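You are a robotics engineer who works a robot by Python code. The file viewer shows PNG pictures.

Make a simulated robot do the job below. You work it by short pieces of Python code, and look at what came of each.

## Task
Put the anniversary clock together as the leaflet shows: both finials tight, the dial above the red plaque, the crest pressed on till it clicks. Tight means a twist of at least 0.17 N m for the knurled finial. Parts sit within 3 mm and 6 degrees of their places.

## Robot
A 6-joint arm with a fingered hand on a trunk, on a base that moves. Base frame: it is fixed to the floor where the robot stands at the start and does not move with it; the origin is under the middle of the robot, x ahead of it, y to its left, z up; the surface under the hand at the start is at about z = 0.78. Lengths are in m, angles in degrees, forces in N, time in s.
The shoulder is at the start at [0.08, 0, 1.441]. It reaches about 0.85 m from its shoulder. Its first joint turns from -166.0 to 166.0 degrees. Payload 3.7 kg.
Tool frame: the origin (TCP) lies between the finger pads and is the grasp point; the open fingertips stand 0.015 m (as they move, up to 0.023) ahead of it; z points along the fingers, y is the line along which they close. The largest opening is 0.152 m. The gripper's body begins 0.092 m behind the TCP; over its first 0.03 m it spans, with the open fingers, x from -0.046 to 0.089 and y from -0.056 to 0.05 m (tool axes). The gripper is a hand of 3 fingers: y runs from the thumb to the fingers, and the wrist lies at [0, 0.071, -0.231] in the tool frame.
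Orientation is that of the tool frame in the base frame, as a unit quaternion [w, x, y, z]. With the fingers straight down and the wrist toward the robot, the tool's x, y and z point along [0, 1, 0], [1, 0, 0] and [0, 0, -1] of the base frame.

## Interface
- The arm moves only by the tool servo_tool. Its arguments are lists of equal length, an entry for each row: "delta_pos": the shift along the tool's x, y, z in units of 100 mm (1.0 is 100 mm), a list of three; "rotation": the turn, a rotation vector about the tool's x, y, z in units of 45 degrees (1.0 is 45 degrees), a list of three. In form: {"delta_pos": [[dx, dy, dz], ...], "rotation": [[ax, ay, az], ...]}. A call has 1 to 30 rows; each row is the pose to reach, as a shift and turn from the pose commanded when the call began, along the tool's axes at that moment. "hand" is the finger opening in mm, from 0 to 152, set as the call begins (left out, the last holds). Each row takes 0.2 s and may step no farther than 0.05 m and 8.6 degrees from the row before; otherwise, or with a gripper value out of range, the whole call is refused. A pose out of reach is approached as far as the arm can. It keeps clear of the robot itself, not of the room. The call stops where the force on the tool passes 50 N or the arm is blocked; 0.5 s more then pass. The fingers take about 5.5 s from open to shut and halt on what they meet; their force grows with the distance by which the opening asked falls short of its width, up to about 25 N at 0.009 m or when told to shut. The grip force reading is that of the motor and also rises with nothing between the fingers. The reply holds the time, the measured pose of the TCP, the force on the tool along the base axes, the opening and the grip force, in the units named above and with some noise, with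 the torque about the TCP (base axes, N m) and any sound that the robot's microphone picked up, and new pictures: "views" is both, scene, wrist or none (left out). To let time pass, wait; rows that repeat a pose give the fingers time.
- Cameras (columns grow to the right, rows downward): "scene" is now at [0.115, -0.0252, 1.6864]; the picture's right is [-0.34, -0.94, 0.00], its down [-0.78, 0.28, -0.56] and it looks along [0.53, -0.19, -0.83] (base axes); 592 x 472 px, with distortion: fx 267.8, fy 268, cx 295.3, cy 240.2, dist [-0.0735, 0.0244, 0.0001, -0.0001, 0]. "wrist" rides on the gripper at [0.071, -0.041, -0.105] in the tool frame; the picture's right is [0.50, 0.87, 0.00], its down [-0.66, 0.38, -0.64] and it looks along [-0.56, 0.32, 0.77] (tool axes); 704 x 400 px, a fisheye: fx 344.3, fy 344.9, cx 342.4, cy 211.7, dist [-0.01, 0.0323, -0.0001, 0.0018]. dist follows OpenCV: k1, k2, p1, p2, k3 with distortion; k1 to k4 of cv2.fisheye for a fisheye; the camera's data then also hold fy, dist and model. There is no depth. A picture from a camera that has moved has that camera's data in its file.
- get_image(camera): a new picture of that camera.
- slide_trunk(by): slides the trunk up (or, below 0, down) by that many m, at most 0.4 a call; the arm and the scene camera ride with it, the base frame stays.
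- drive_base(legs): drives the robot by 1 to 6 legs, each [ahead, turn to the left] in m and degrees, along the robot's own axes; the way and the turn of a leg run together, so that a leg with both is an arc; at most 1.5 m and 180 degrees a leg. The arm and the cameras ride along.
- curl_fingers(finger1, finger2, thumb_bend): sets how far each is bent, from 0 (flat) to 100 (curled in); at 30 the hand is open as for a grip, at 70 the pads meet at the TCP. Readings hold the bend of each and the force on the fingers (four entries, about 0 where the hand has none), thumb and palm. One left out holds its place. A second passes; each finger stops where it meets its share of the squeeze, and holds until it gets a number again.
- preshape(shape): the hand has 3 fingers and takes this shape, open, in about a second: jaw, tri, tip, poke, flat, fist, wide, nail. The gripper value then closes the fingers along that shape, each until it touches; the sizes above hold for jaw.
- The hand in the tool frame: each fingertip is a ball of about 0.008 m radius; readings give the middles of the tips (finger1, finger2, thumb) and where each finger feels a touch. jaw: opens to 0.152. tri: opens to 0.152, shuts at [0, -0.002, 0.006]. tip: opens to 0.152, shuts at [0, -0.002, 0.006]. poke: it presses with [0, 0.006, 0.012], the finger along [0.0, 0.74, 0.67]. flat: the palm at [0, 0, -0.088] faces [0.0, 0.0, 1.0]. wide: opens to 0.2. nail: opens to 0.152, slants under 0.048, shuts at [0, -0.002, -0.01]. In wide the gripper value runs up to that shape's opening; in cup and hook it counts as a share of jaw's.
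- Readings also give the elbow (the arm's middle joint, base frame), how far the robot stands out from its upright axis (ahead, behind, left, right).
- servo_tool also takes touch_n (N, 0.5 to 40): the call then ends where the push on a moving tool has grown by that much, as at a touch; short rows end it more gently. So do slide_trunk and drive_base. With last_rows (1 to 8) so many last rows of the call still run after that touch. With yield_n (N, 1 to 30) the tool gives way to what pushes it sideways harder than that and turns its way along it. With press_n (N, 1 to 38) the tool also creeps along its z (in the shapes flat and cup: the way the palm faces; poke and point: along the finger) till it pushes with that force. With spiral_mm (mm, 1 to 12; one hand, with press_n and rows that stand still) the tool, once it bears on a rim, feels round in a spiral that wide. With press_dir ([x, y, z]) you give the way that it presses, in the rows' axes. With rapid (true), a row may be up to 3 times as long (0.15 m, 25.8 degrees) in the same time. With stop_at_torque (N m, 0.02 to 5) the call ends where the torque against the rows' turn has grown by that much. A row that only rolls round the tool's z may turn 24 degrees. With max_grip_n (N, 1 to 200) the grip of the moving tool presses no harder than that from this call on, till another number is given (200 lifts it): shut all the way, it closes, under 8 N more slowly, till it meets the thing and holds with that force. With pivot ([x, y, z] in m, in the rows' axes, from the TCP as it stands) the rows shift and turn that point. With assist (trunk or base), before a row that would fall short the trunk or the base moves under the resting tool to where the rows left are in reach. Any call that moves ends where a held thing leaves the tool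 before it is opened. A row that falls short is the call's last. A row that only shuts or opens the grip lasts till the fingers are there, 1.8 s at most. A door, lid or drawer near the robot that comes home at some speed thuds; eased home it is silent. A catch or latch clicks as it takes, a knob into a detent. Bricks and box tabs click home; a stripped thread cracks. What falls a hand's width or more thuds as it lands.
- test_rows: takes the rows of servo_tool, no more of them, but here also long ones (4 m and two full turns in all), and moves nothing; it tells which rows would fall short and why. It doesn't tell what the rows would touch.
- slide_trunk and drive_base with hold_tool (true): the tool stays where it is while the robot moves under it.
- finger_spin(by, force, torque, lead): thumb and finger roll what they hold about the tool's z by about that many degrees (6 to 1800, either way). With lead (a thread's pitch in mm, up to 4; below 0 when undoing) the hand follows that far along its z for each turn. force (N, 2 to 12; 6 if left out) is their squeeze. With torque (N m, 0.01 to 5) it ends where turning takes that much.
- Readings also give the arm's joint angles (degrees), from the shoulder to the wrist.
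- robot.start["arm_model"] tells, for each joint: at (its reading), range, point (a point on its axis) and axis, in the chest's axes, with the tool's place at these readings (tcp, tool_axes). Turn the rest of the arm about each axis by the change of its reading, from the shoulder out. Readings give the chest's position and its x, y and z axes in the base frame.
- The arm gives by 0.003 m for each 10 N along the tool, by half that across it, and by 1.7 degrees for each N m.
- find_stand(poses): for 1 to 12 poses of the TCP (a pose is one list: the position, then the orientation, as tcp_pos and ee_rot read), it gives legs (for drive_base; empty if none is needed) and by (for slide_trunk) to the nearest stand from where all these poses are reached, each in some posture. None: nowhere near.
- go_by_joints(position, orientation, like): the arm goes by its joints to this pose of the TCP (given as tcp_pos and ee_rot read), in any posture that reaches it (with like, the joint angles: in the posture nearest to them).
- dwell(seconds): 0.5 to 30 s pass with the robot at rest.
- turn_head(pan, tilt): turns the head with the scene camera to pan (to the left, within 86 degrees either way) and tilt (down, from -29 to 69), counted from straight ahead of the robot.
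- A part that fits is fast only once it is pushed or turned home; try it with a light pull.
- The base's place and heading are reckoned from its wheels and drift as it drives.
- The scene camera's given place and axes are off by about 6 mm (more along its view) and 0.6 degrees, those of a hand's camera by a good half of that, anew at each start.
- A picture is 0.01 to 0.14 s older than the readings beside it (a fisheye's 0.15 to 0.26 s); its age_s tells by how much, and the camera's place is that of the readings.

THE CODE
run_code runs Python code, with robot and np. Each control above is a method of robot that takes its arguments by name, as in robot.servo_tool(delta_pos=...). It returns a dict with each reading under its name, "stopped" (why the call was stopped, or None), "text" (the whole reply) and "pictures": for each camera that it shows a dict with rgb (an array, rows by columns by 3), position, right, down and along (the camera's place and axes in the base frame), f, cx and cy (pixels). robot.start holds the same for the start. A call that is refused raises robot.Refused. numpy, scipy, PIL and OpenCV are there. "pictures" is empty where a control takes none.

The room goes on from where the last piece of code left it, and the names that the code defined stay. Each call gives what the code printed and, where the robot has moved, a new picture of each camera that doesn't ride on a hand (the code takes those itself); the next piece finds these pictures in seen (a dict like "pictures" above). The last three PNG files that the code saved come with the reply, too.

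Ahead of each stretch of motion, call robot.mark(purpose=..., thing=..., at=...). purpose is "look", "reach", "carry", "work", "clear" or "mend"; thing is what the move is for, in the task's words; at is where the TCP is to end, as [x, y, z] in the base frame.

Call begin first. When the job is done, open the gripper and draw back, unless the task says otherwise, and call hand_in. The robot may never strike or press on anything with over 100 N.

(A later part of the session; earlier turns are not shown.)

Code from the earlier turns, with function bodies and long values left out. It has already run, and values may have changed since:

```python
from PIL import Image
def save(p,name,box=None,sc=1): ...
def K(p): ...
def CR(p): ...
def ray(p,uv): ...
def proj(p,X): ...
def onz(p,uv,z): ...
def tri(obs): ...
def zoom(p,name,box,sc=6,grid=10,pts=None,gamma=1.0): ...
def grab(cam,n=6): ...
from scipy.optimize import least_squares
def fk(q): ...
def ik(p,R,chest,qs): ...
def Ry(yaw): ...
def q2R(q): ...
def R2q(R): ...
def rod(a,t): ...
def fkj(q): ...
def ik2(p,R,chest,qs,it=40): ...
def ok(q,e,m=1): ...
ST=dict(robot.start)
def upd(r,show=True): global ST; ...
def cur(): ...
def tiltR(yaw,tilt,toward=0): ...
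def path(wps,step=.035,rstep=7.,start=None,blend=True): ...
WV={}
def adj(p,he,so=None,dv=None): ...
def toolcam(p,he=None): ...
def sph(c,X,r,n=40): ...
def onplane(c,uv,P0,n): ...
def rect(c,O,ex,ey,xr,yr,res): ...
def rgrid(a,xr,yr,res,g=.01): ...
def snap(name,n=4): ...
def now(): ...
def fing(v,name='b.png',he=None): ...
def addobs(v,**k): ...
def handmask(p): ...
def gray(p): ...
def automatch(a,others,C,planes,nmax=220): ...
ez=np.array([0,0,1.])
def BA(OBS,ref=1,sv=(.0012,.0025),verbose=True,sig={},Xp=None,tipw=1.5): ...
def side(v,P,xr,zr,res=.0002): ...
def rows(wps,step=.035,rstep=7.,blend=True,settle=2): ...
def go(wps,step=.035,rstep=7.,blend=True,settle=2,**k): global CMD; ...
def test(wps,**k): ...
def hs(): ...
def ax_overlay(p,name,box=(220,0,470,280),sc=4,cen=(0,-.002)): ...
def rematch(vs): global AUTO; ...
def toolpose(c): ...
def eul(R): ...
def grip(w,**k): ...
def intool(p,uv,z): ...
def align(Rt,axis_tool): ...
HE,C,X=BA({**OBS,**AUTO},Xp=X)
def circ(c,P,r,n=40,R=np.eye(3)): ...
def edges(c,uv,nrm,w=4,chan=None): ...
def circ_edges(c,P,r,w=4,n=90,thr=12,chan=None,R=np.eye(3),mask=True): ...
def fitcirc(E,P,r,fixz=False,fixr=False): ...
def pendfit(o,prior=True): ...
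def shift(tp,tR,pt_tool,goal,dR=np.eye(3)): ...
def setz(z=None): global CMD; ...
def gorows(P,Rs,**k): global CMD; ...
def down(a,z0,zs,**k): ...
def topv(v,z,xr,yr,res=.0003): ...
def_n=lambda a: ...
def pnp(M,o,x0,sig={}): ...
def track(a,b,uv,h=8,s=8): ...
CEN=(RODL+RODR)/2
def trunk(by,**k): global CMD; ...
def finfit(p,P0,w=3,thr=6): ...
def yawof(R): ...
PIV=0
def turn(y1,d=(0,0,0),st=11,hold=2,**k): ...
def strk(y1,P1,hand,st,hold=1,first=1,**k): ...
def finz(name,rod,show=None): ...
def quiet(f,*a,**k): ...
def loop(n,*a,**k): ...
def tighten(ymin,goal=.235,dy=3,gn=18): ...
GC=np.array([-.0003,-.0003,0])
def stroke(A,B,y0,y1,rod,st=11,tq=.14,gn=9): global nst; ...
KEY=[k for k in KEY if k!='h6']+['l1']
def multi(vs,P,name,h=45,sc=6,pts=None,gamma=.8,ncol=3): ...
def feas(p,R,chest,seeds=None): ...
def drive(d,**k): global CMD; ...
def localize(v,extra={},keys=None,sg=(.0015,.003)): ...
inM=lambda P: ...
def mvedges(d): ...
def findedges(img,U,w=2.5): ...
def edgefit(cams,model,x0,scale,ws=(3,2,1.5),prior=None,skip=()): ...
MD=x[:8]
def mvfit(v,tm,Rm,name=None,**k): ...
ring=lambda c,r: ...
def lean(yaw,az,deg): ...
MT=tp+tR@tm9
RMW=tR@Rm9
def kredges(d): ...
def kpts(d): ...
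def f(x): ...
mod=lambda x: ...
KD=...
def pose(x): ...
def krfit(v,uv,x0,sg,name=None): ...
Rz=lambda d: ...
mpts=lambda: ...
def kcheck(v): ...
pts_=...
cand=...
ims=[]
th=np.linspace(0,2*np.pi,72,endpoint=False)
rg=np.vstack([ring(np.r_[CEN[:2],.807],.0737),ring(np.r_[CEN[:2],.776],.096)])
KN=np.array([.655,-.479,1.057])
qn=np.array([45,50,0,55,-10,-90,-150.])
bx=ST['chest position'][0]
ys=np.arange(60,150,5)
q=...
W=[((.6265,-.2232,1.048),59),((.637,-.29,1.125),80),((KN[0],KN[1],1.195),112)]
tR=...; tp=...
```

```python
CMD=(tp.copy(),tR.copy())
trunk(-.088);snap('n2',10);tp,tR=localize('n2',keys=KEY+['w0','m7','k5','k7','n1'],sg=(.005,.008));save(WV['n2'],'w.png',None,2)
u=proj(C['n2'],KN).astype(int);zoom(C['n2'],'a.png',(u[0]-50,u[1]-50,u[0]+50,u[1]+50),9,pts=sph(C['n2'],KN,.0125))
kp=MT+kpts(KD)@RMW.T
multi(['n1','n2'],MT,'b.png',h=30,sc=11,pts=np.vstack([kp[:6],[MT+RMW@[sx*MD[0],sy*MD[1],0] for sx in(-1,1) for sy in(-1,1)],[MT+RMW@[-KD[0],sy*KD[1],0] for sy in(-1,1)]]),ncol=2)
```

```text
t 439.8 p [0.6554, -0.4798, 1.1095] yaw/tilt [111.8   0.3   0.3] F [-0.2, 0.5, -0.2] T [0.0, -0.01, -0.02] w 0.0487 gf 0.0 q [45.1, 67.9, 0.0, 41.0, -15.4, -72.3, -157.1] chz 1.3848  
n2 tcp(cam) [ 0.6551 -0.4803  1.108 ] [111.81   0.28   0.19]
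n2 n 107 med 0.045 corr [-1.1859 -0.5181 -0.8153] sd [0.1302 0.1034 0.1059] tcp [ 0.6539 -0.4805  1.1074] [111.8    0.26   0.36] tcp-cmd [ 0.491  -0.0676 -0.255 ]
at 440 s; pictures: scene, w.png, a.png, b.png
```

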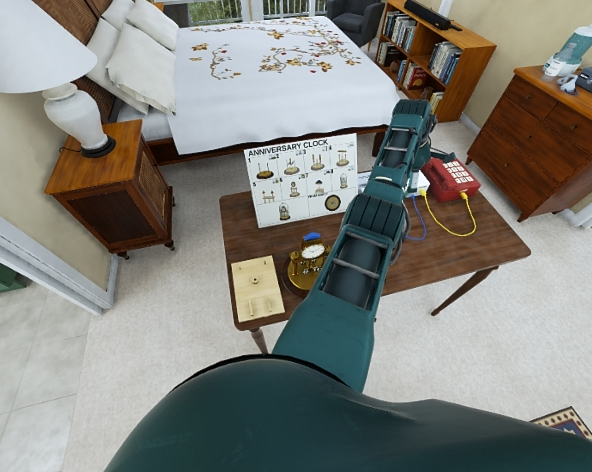

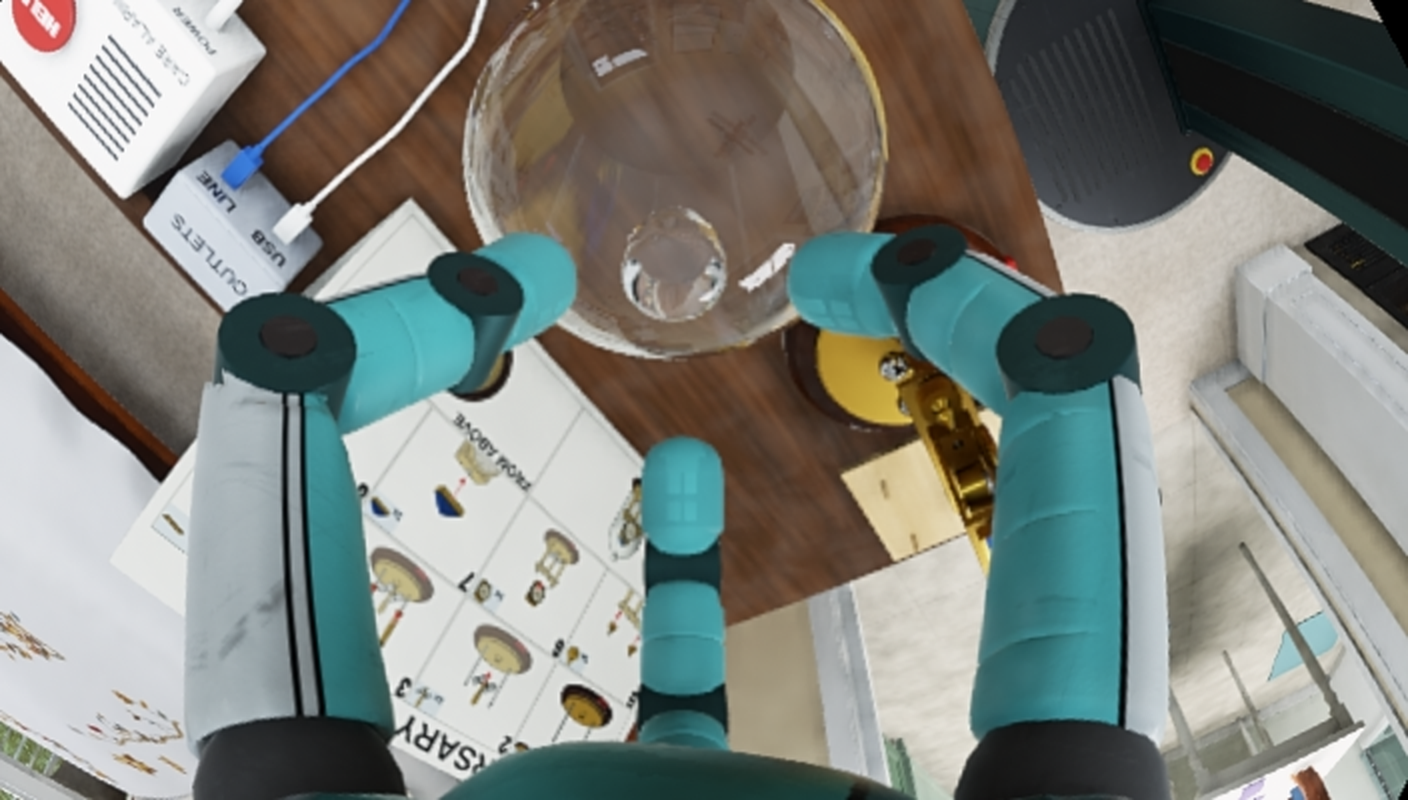

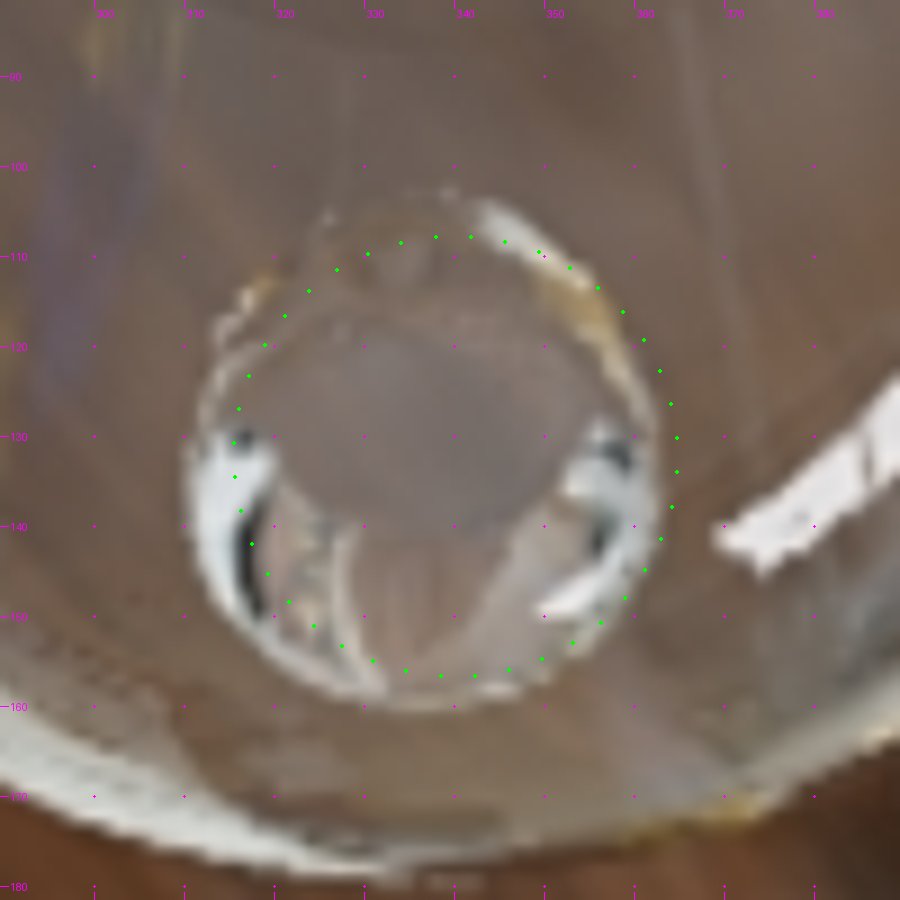

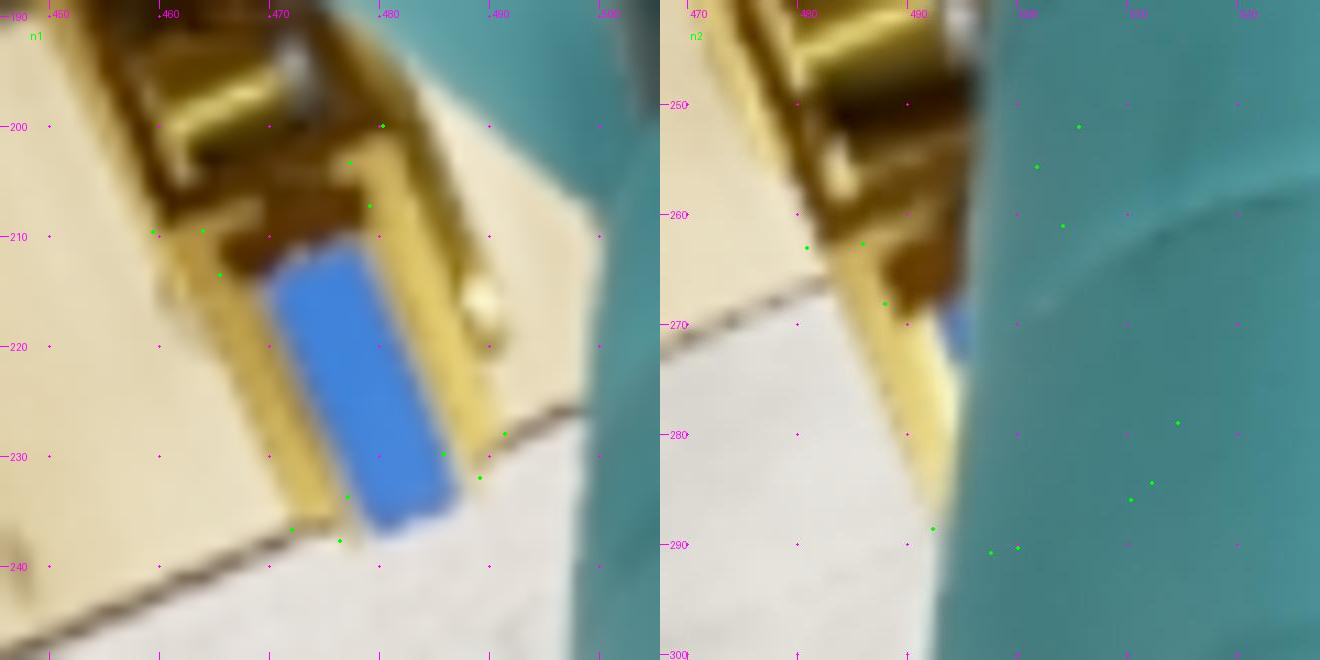

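```python
def sph3(c,X_,r,a0,a1,n=24):
    # silhouette points (3D); angle 0 = toward the top (+z) side
    d=np.array(X_)-c['position'];L=np.linalg.norm(d);d/=L;up=c.get('up',ez);a=up-d*(up@d);a/=np.linalg.norm(a);b=np.cross(d,a);t=np.radians(np.linspace(a0,a1,n));s=r/L
    return c['position']+L*(d*np.sqrt(1-s*s)+s*(np.outer(np.cos(t),a)+np.outer(np.sin(t),b)))
def sphfit(obs,x0):
    def f(x): return np.concatenate([np.linalg.norm(np.cross(ray(C[v],u),x[:3]-C[v]['position']),axis=1)-x[3] for v,u in obs.items()])*1e3
    s=least_squares(f,x0,x_scale=1e-3);print(s.x,np.round(s.fun,2));return s.x
kb=sphfit({'n1':[(319.5,80),(324,92),(337,98.3),(350,93.5),(355.3,80)],'n2':[(310,135),(316.5,152),(336,160.5),(355,153),(362.8,135),(360,122)],'w0':[(485,319),(488,328),(497,332.3),(500,304)]},np.r_[KN,.013])
hb=sphfit({'n1':[(258.5,50),(271,96),(300,120),(337,127),(380,116.5),(407,89),(419.3,48)],'n2':[(231.3,78),(237,110),(295,171),(335,178.7),(380,169.5),(440,105),(443.5,72)]},np.r_[KN-[0,0,.09],.078])
KN=kb[:3].copy()
ims=[]
for v in('n1','n2'):
    zoom(C[v],'/tmp/t.jpg',(220,0,455,190),4,gamma=.7,pts=np.vstack([sph(C[v],KN,kb[3]),sph(C[v],hb[:3],hb[3]),proj(C[v],ring(np.r_[KN[:2],.776],hb[3]))]));ims.append(np.array(Image.open('/tmp/t.jpg')))
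Image.fromarray(np.vstack(ims)).save('a.png')
ims=[]
for v,b in(('k7',(0,20,240,300)),('w0',(350,80,590,360))):
    zoom(C[v],'/tmp/t.jpg',b,3.5,gamma=.8,grid=20,pts=np.vstack([sph(C[v],KN,kb[3]),sph(C[v],hb[:3],hb[3]),proj(C[v],ring(np.r_[KN[:2],.776],hb[3]))]));ims.append(np.array(Image.open('/tmp/t.jpg')))
Image.fromarray(np.hstack(ims)).save('b.png')
```

```text
[ 0.6562 -0.4803  1.0597  0.0132] [-0.2  -0.12  0.24  0.26 -0.22  0.11  0.25  0.05  0.03 -0.05  0.05  0.45  0.34 -0.76 -0.44]
[ 0.6563 -0.4803  0.9607  0.0787] [-1.1   1.4   1.04 -0.94 -0.07 -0.8   0.43 -0.26 -0.05  0.22 -0.27 -0.47  0.75  0.12]
at 440 s; pictures: a.png, b.png
```

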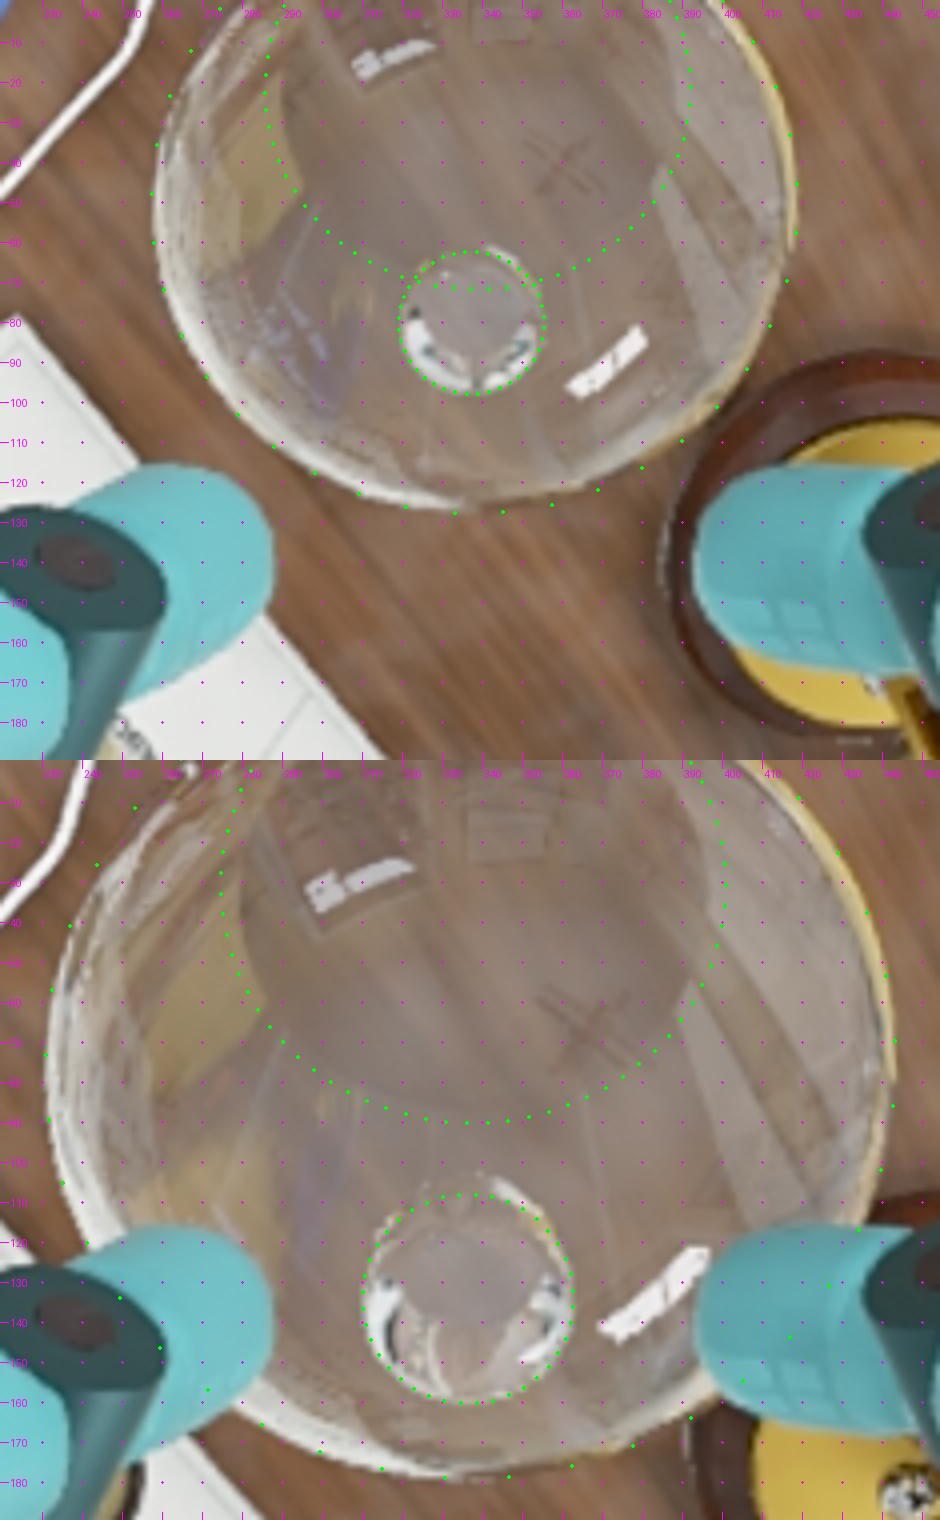

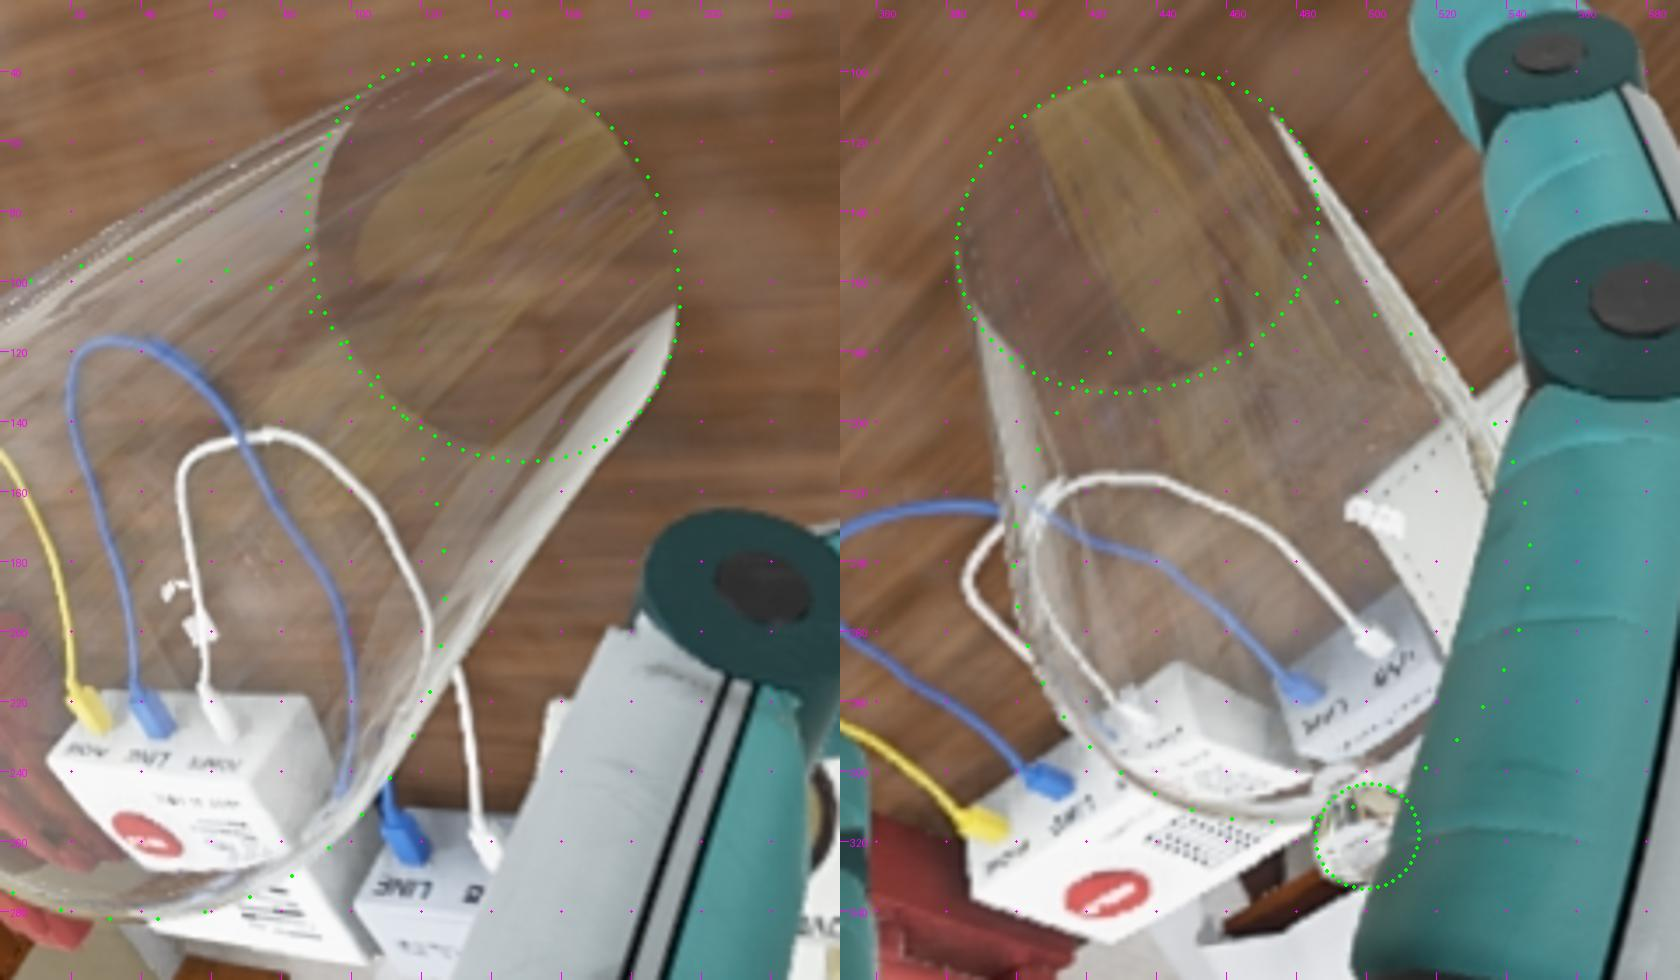

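```python
print(GC,PIV);CMD=(tp.copy(),tR.copy())
G=KN-Ry(112)@[0,-.001,0];G[2]=1.0605
W=[((G[0],G[1],1.085),112),(G,112)]
if test(W):
    go(W,step=.013,hand=42);snap('n3',12);tp,tR=localize('n3',keys=KEY+['w0','m7','k5','k7','n1','n2'],sg=(.004,.006));save(WV['n3'],'w.png',None,2)
    zoom(C['n3'],'a.png',(200,0,480,260),4,gamma=.7,pts=np.vstack([sph(C['n3'],KN,kb[3]),sph(C['n3'],hb[:3],hb[3]),proj(C['n3'],ring(np.r_[KN[:2],.776],hb[3]))]));print(tR.T@(KN-tp)*1e3)
```

```text
[-0.0003 -0.0003  0.    ] 0
every row is in reach
t 441.4 p [0.6562, -0.4793, 1.0594] yaw/tilt [111.8  -0.1   0.2] F [0.9, -0.5, -0.5] T [0.0, 0.04, -0.04] w 0.0412 gf 0.1 q [45.1, 64.8, 0.0, 37.2, -16.0, -65.3, -154.9] chz 1.3848  
    joints allow a turn about the tool's z of : [20.0, -10.0]
  cmd [ 0.6559 -0.4794  1.0605] read-cmd [ 0.3308  0.0865 -1.1   ] cam-cmd [ 0.023  -0.7844 -1.2126]
n3 tcp(cam) [ 0.6559 -0.4802  1.0593] [111.75  -0.14   0.15]
n3 n 120 med 0.052 corr [-1.103   0.3013  1.5609] sd [0.084  0.0902 0.0931] tcp [ 0.6548 -0.4797  1.061 ] [111.8   -0.18   0.24] tcp-cmd [-1.0622 -0.2669  0.4795]
[-1.0834 -1.15    1.2356]
at 441 s; pictures: scene, w.png, a.png
```

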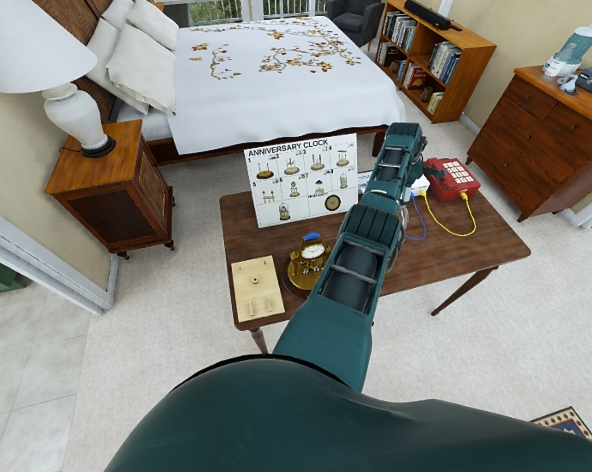

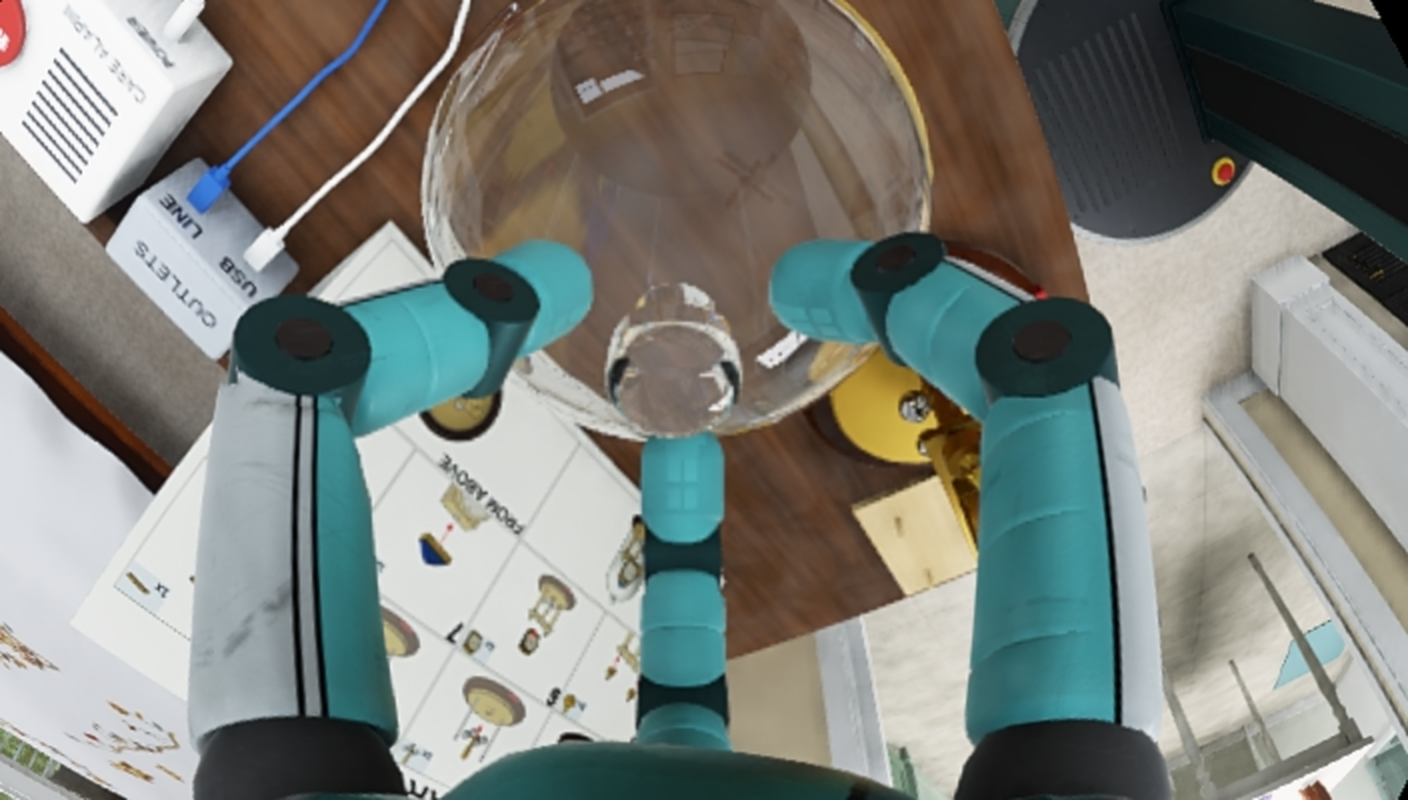

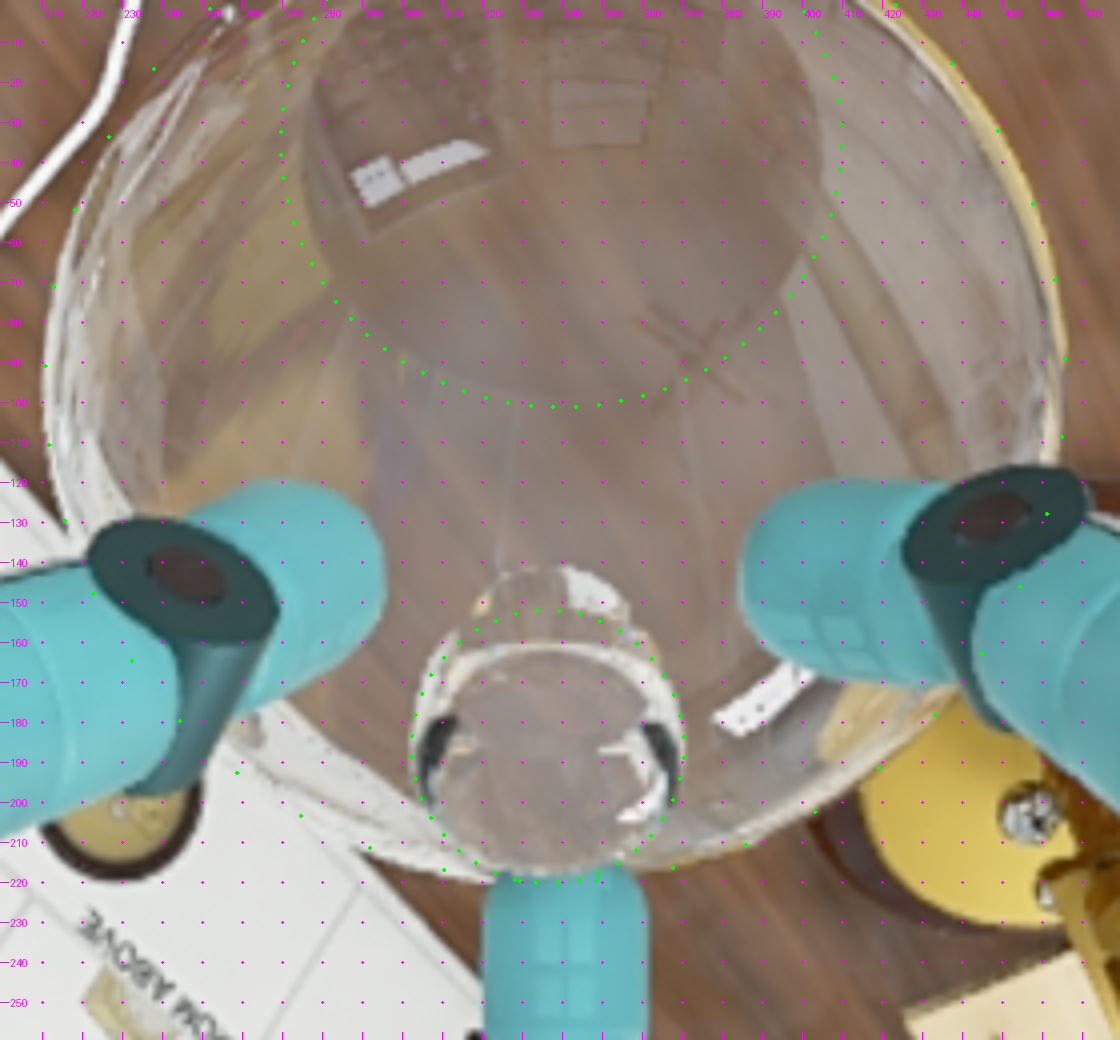

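```python
CMD=(tp.copy(),tR.copy());N3=(tp.copy(),tR.copy())
r=gorows([tp+tR@[-.0009,-.0007,.0003]]*10,tR,hand=0,max_grip_n=15);hs();snap('n4',12);tp,tR=localize('n4',keys=['n1','n2','n3'],sg=(.004,.006))
zoom(C['n4'],'a.png',(200,0,480,260),4,gamma=.7,pts=np.vstack([sph(C['n4'],KN,kb[3]),sph(C['n4'],hb[:3],hb[3]),proj(C['n4'],ring(np.r_[KN[:2],.776],hb[3]))]));print(tR.T@(KN-tp)*1e3)
```

```text
t 444.3 p [0.6591, -0.4798, 1.0581] yaw/tilt [111.8  -0.    0.4] F [0.2, 1.0, -3.4] T [-0.01, 0.0, 0.0] w 0.0192 gf 14.4 q [45.0, 65.2, 0.0, 36.5, -16.1, -65.0, -154.6] chz 1.3829  
    mean force : [-0.48, 0.29, -0.48]
    touch : [[0.0111, 0.0063, 0.0036], [-0.01, 0.0056, 0.0024], [-0.0009, -0.0141, 0.0017]]
    joints allow a turn about the tool's z of : [20.0, -10.0]
tips [[0.0148, 0.008, 0.0059], [-0.014, 0.0083, 0.0061], [0.0005, -0.0179, 0.0064]] ff [9.1, 8.6, 0.0, 0.0, 9.3, 0.1] bend [66.0, 66.0, 64.0]
n4 tcp(cam) [ 0.6584 -0.4789  1.0586] [111.62  -0.18   0.28]
n4 n 165 med 0.048 corr [-1.5039 -1.2747 -0.641 ] sd [0.0281 0.0402 0.0443] tcp [ 0.6566 -0.4799  1.058 ] [111.79  -0.09   0.38] tcp-cmd [ 0.6623  0.0851 -2.7115]
[ 0.4519 -0.2707 -1.7789]
at 444 s; pictures: scene, a.png
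```

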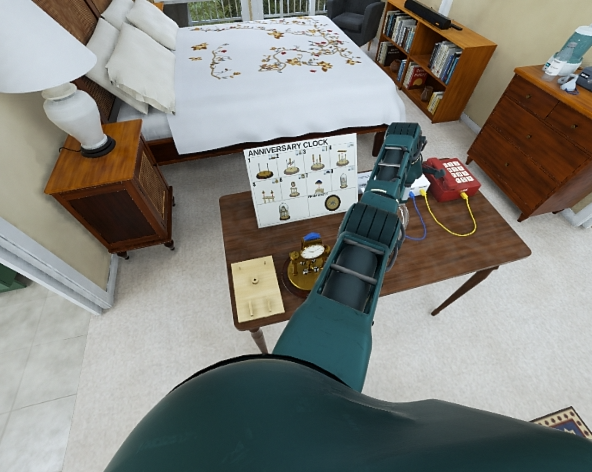

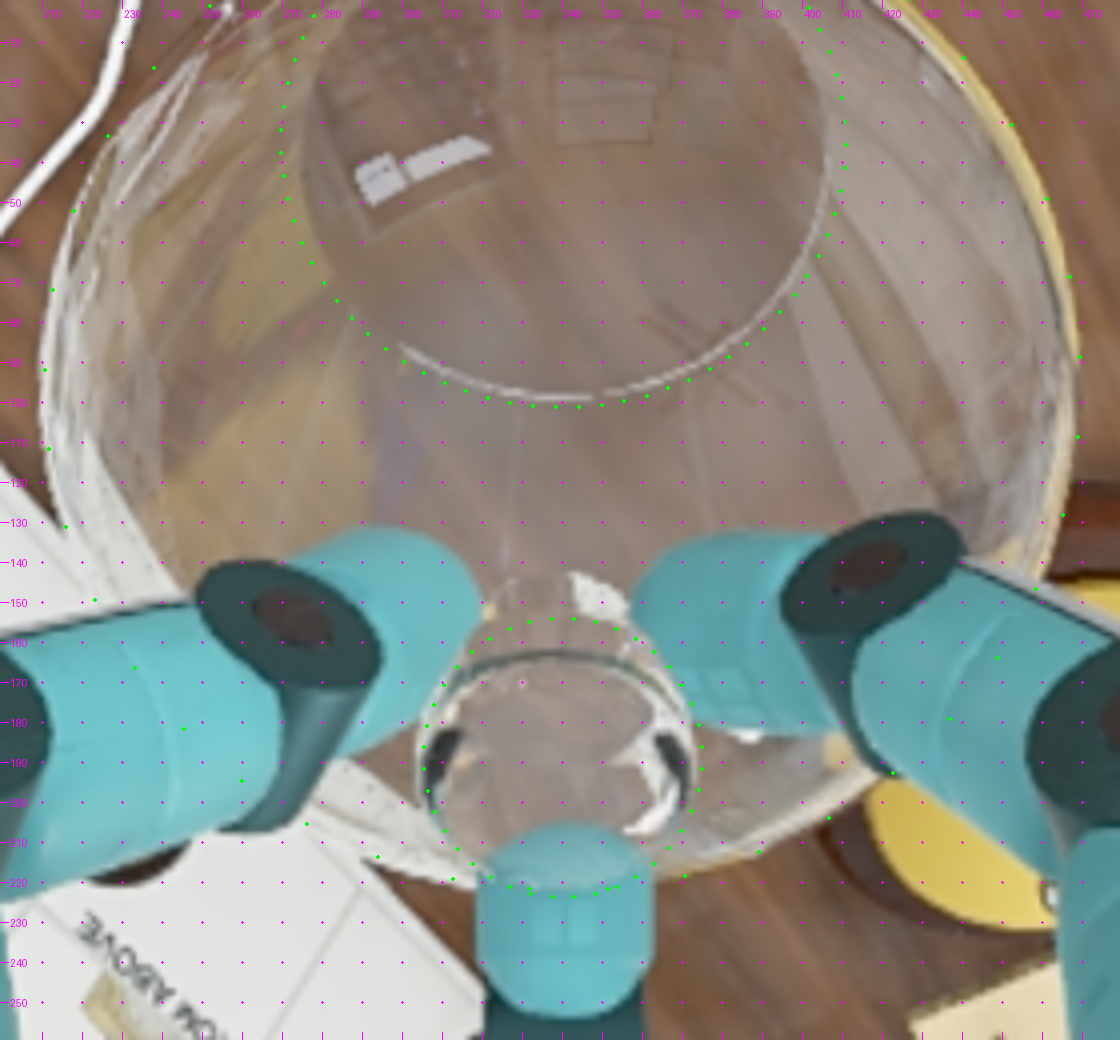

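```python
CMD=(tp.copy(),tR.copy());N4=(tp.copy(),tR.copy())
robot.mark(purpose='carry',thing='glass dome',at=[.6375,-.2232,1.083])
print(ST['trunk travel left (down, up)'])
r=trunk(.092);hs();snap('n5',12);tp,tR=localize('n5',keys=KEY+['n1','n2','n3'],sg=(.004,.006))
tD=N4[1].T@(KN-N4[0]);aD=N4[1].T@-ez
def dome_pts(v,tD,aD):
    c=toolcam(WV[v]);e1_=np.cross(aD,[0,1,0]);e1_/=np.linalg.norm(e1_);e2_=np.cross(aD,e1_)
    return np.vstack([sph(c,tD,kb[3]),sph(c,tD+aD*.099,hb[3]),proj(c,tD+aD*.2837+hb[3]*(np.outer(np.cos(th),e1_)+np.outer(np.sin(th),e2_)))])
zoom(C['n5'],'a.png',(200,0,480,260),4,gamma=.7,pts=dome_pts('n5',tD,aD))
```

```text
[-0.745, 0.095]
t 446.1 p [0.6585, -0.4818, 1.1519] yaw/tilt [111.8  -0.1   0.2] F [1.0, 0.7, -8.7] T [-0.04, -0.02, 0.02] w 0.0192 gf 15.0 q [45.0, 65.2, 0.0, 36.8, -16.1, -65.3, -154.7] chz 1.4746  
    touch : [[0.0109, 0.0049, 0.0017], [-0.0096, 0.0067, 0.0017], [0.0001, -0.0135, 0.0024]]
tips [[0.0148, 0.008, 0.0059], [-0.0136, 0.0069, 0.0047], [0.0005, -0.0179, 0.0064]] ff [12.1, 10.7, 0.0, 0.1, 12.6, 0.0] bend [66.0, 66.0, 64.0]
n5 tcp(cam) [ 0.6578 -0.4808  1.1524] [111.74  -0.18   0.25]
n5 n 133 med 0.048 corr [0.0546 0.5712 2.2079] sd [0.0963 0.0874 0.0837] tcp [ 0.6578 -0.4801  1.1547] [111.83  -0.2    0.25] tcp-cmd [ 1.2141 -0.2575  4.7003]
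at 446 s; pictures: scene, a.png
```

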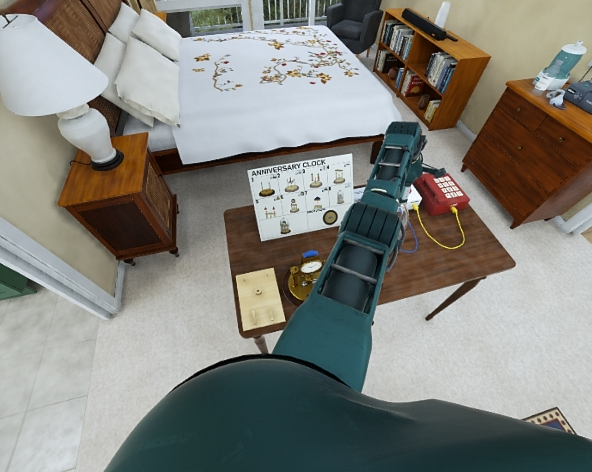

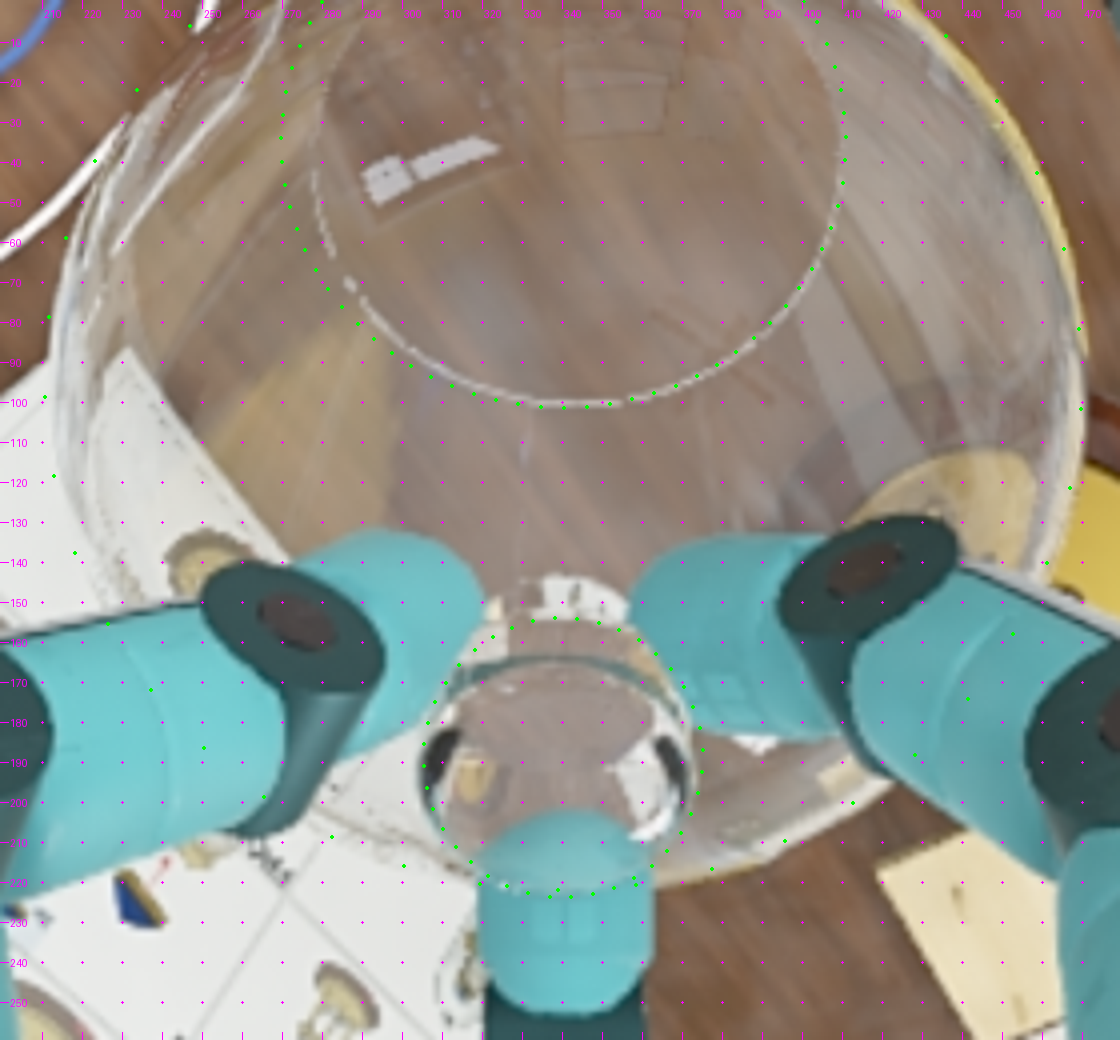

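```python
CMD=(tp-[0,0,.002],tR.copy())
W=[((.658,-.472,1.275),112),((.676,-.395,1.331),115),((.7175,-.2232,1.333),120)]
if test(W):
    r=go(W,step=.024);hs();snap('n6',6);tp,tR=localize('n6',keys=KEY+['n1','m1','m7','k5'],sg=(.005,.008));CMD=(tp.copy(),tR.copy())
    if not r['stopped'] and r['contact_force'][2]<-6 and tp[2]>1.325:
        drive(-.08);snap('n7',12);tp,tR=localize('n7',keys=KEY+['n1','m1','m7','k5','n6'],sg=(.005,.008));save(WV['n7'],'w.png',None,2)
        zoom(C['n7'],'a.png',(200,0,480,260),4,gamma=.7,pts=dome_pts('n7',tD,aD))
```

```text
every row is in reach
t 451.3 p [0.717, -0.222, 1.3299] yaw/tilt [119.9   0.3  -0.3] F [0.5, 0.1, -8.8] T [0.02, 0.0, 0.02] w 0.0187 gf 14.8 q [18.8, 64.3, 0.0, 83.2, -27.7, -112.7, -157.8] chz 1.4758  
    touch : [[0.0093, 0.0048, 0.0012], [-0.0093, 0.0049, 0.0019], [-0.0003, -0.0135, 0.0007]]
    joints allow a turn about the tool's z of : [10.0, -20.0]
  cmd [ 0.7175 -0.2232  1.333 ] read-cmd [-0.5  1.2 -3.1] cam-cmd [-0.9049  2.7557 -3.8385]
tips [[0.0148, 0.008, 0.0059], [-0.0129, 0.0076, 0.006], [0.0005, -0.0179, 0.0064]] ff [12.7, 10.7, 0.0, 0.1, 13.1, 0.1] bend [66.0, 67.0, 64.0]
n6 tcp(cam) [ 0.7166 -0.2204  1.3292] [119.9    0.16  -0.42]
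n6 n 84 med 0.045 corr [-0.5755 -1.2201  2.5656] sd [0.2405 0.1485 0.2306] tcp [ 0.7158 -0.2212  1.3319] [119.98   0.22  -0.22] tcp-cmd [-1.6851  1.9713 -1.0793]
t 453.0 p [0.6346, -0.2212, 1.3328] yaw/tilt [119.9   0.2  -0.4] F [-0.3, 0.1, -8.7] T [0.02, 0.07, 0.03] w 0.0191 gf 15.4 q [19.3, 63.7, 0.0, 86.4, -27.8, -114.5, -159.0] chz 1.4769  
    touch : [[0.0103, 0.0049, 0.0039], [-0.0103, 0.0048, 0.0021], [0.0002, -0.0135, -0.0002]]
base [ 0.1354  0.0024 -0.    ] [ 0.0564 -0.002  -0.1   ]
n7 tcp(cam) [ 0.634  -0.2211  1.3338] [119.74   0.19  -0.41]
n7 n 136 med 0.047 corr [ 3.9884 -4.7366 -3.0968] sd [0.2474 0.1332 0.1916] tcp [ 0.6377 -0.2251  1.331 ] [119.9    0.28  -0.08] tcp-cmd [ 0.8461  0.4981 -0.9372]
at 453 s; pictures: scene, w.png, a.png
```

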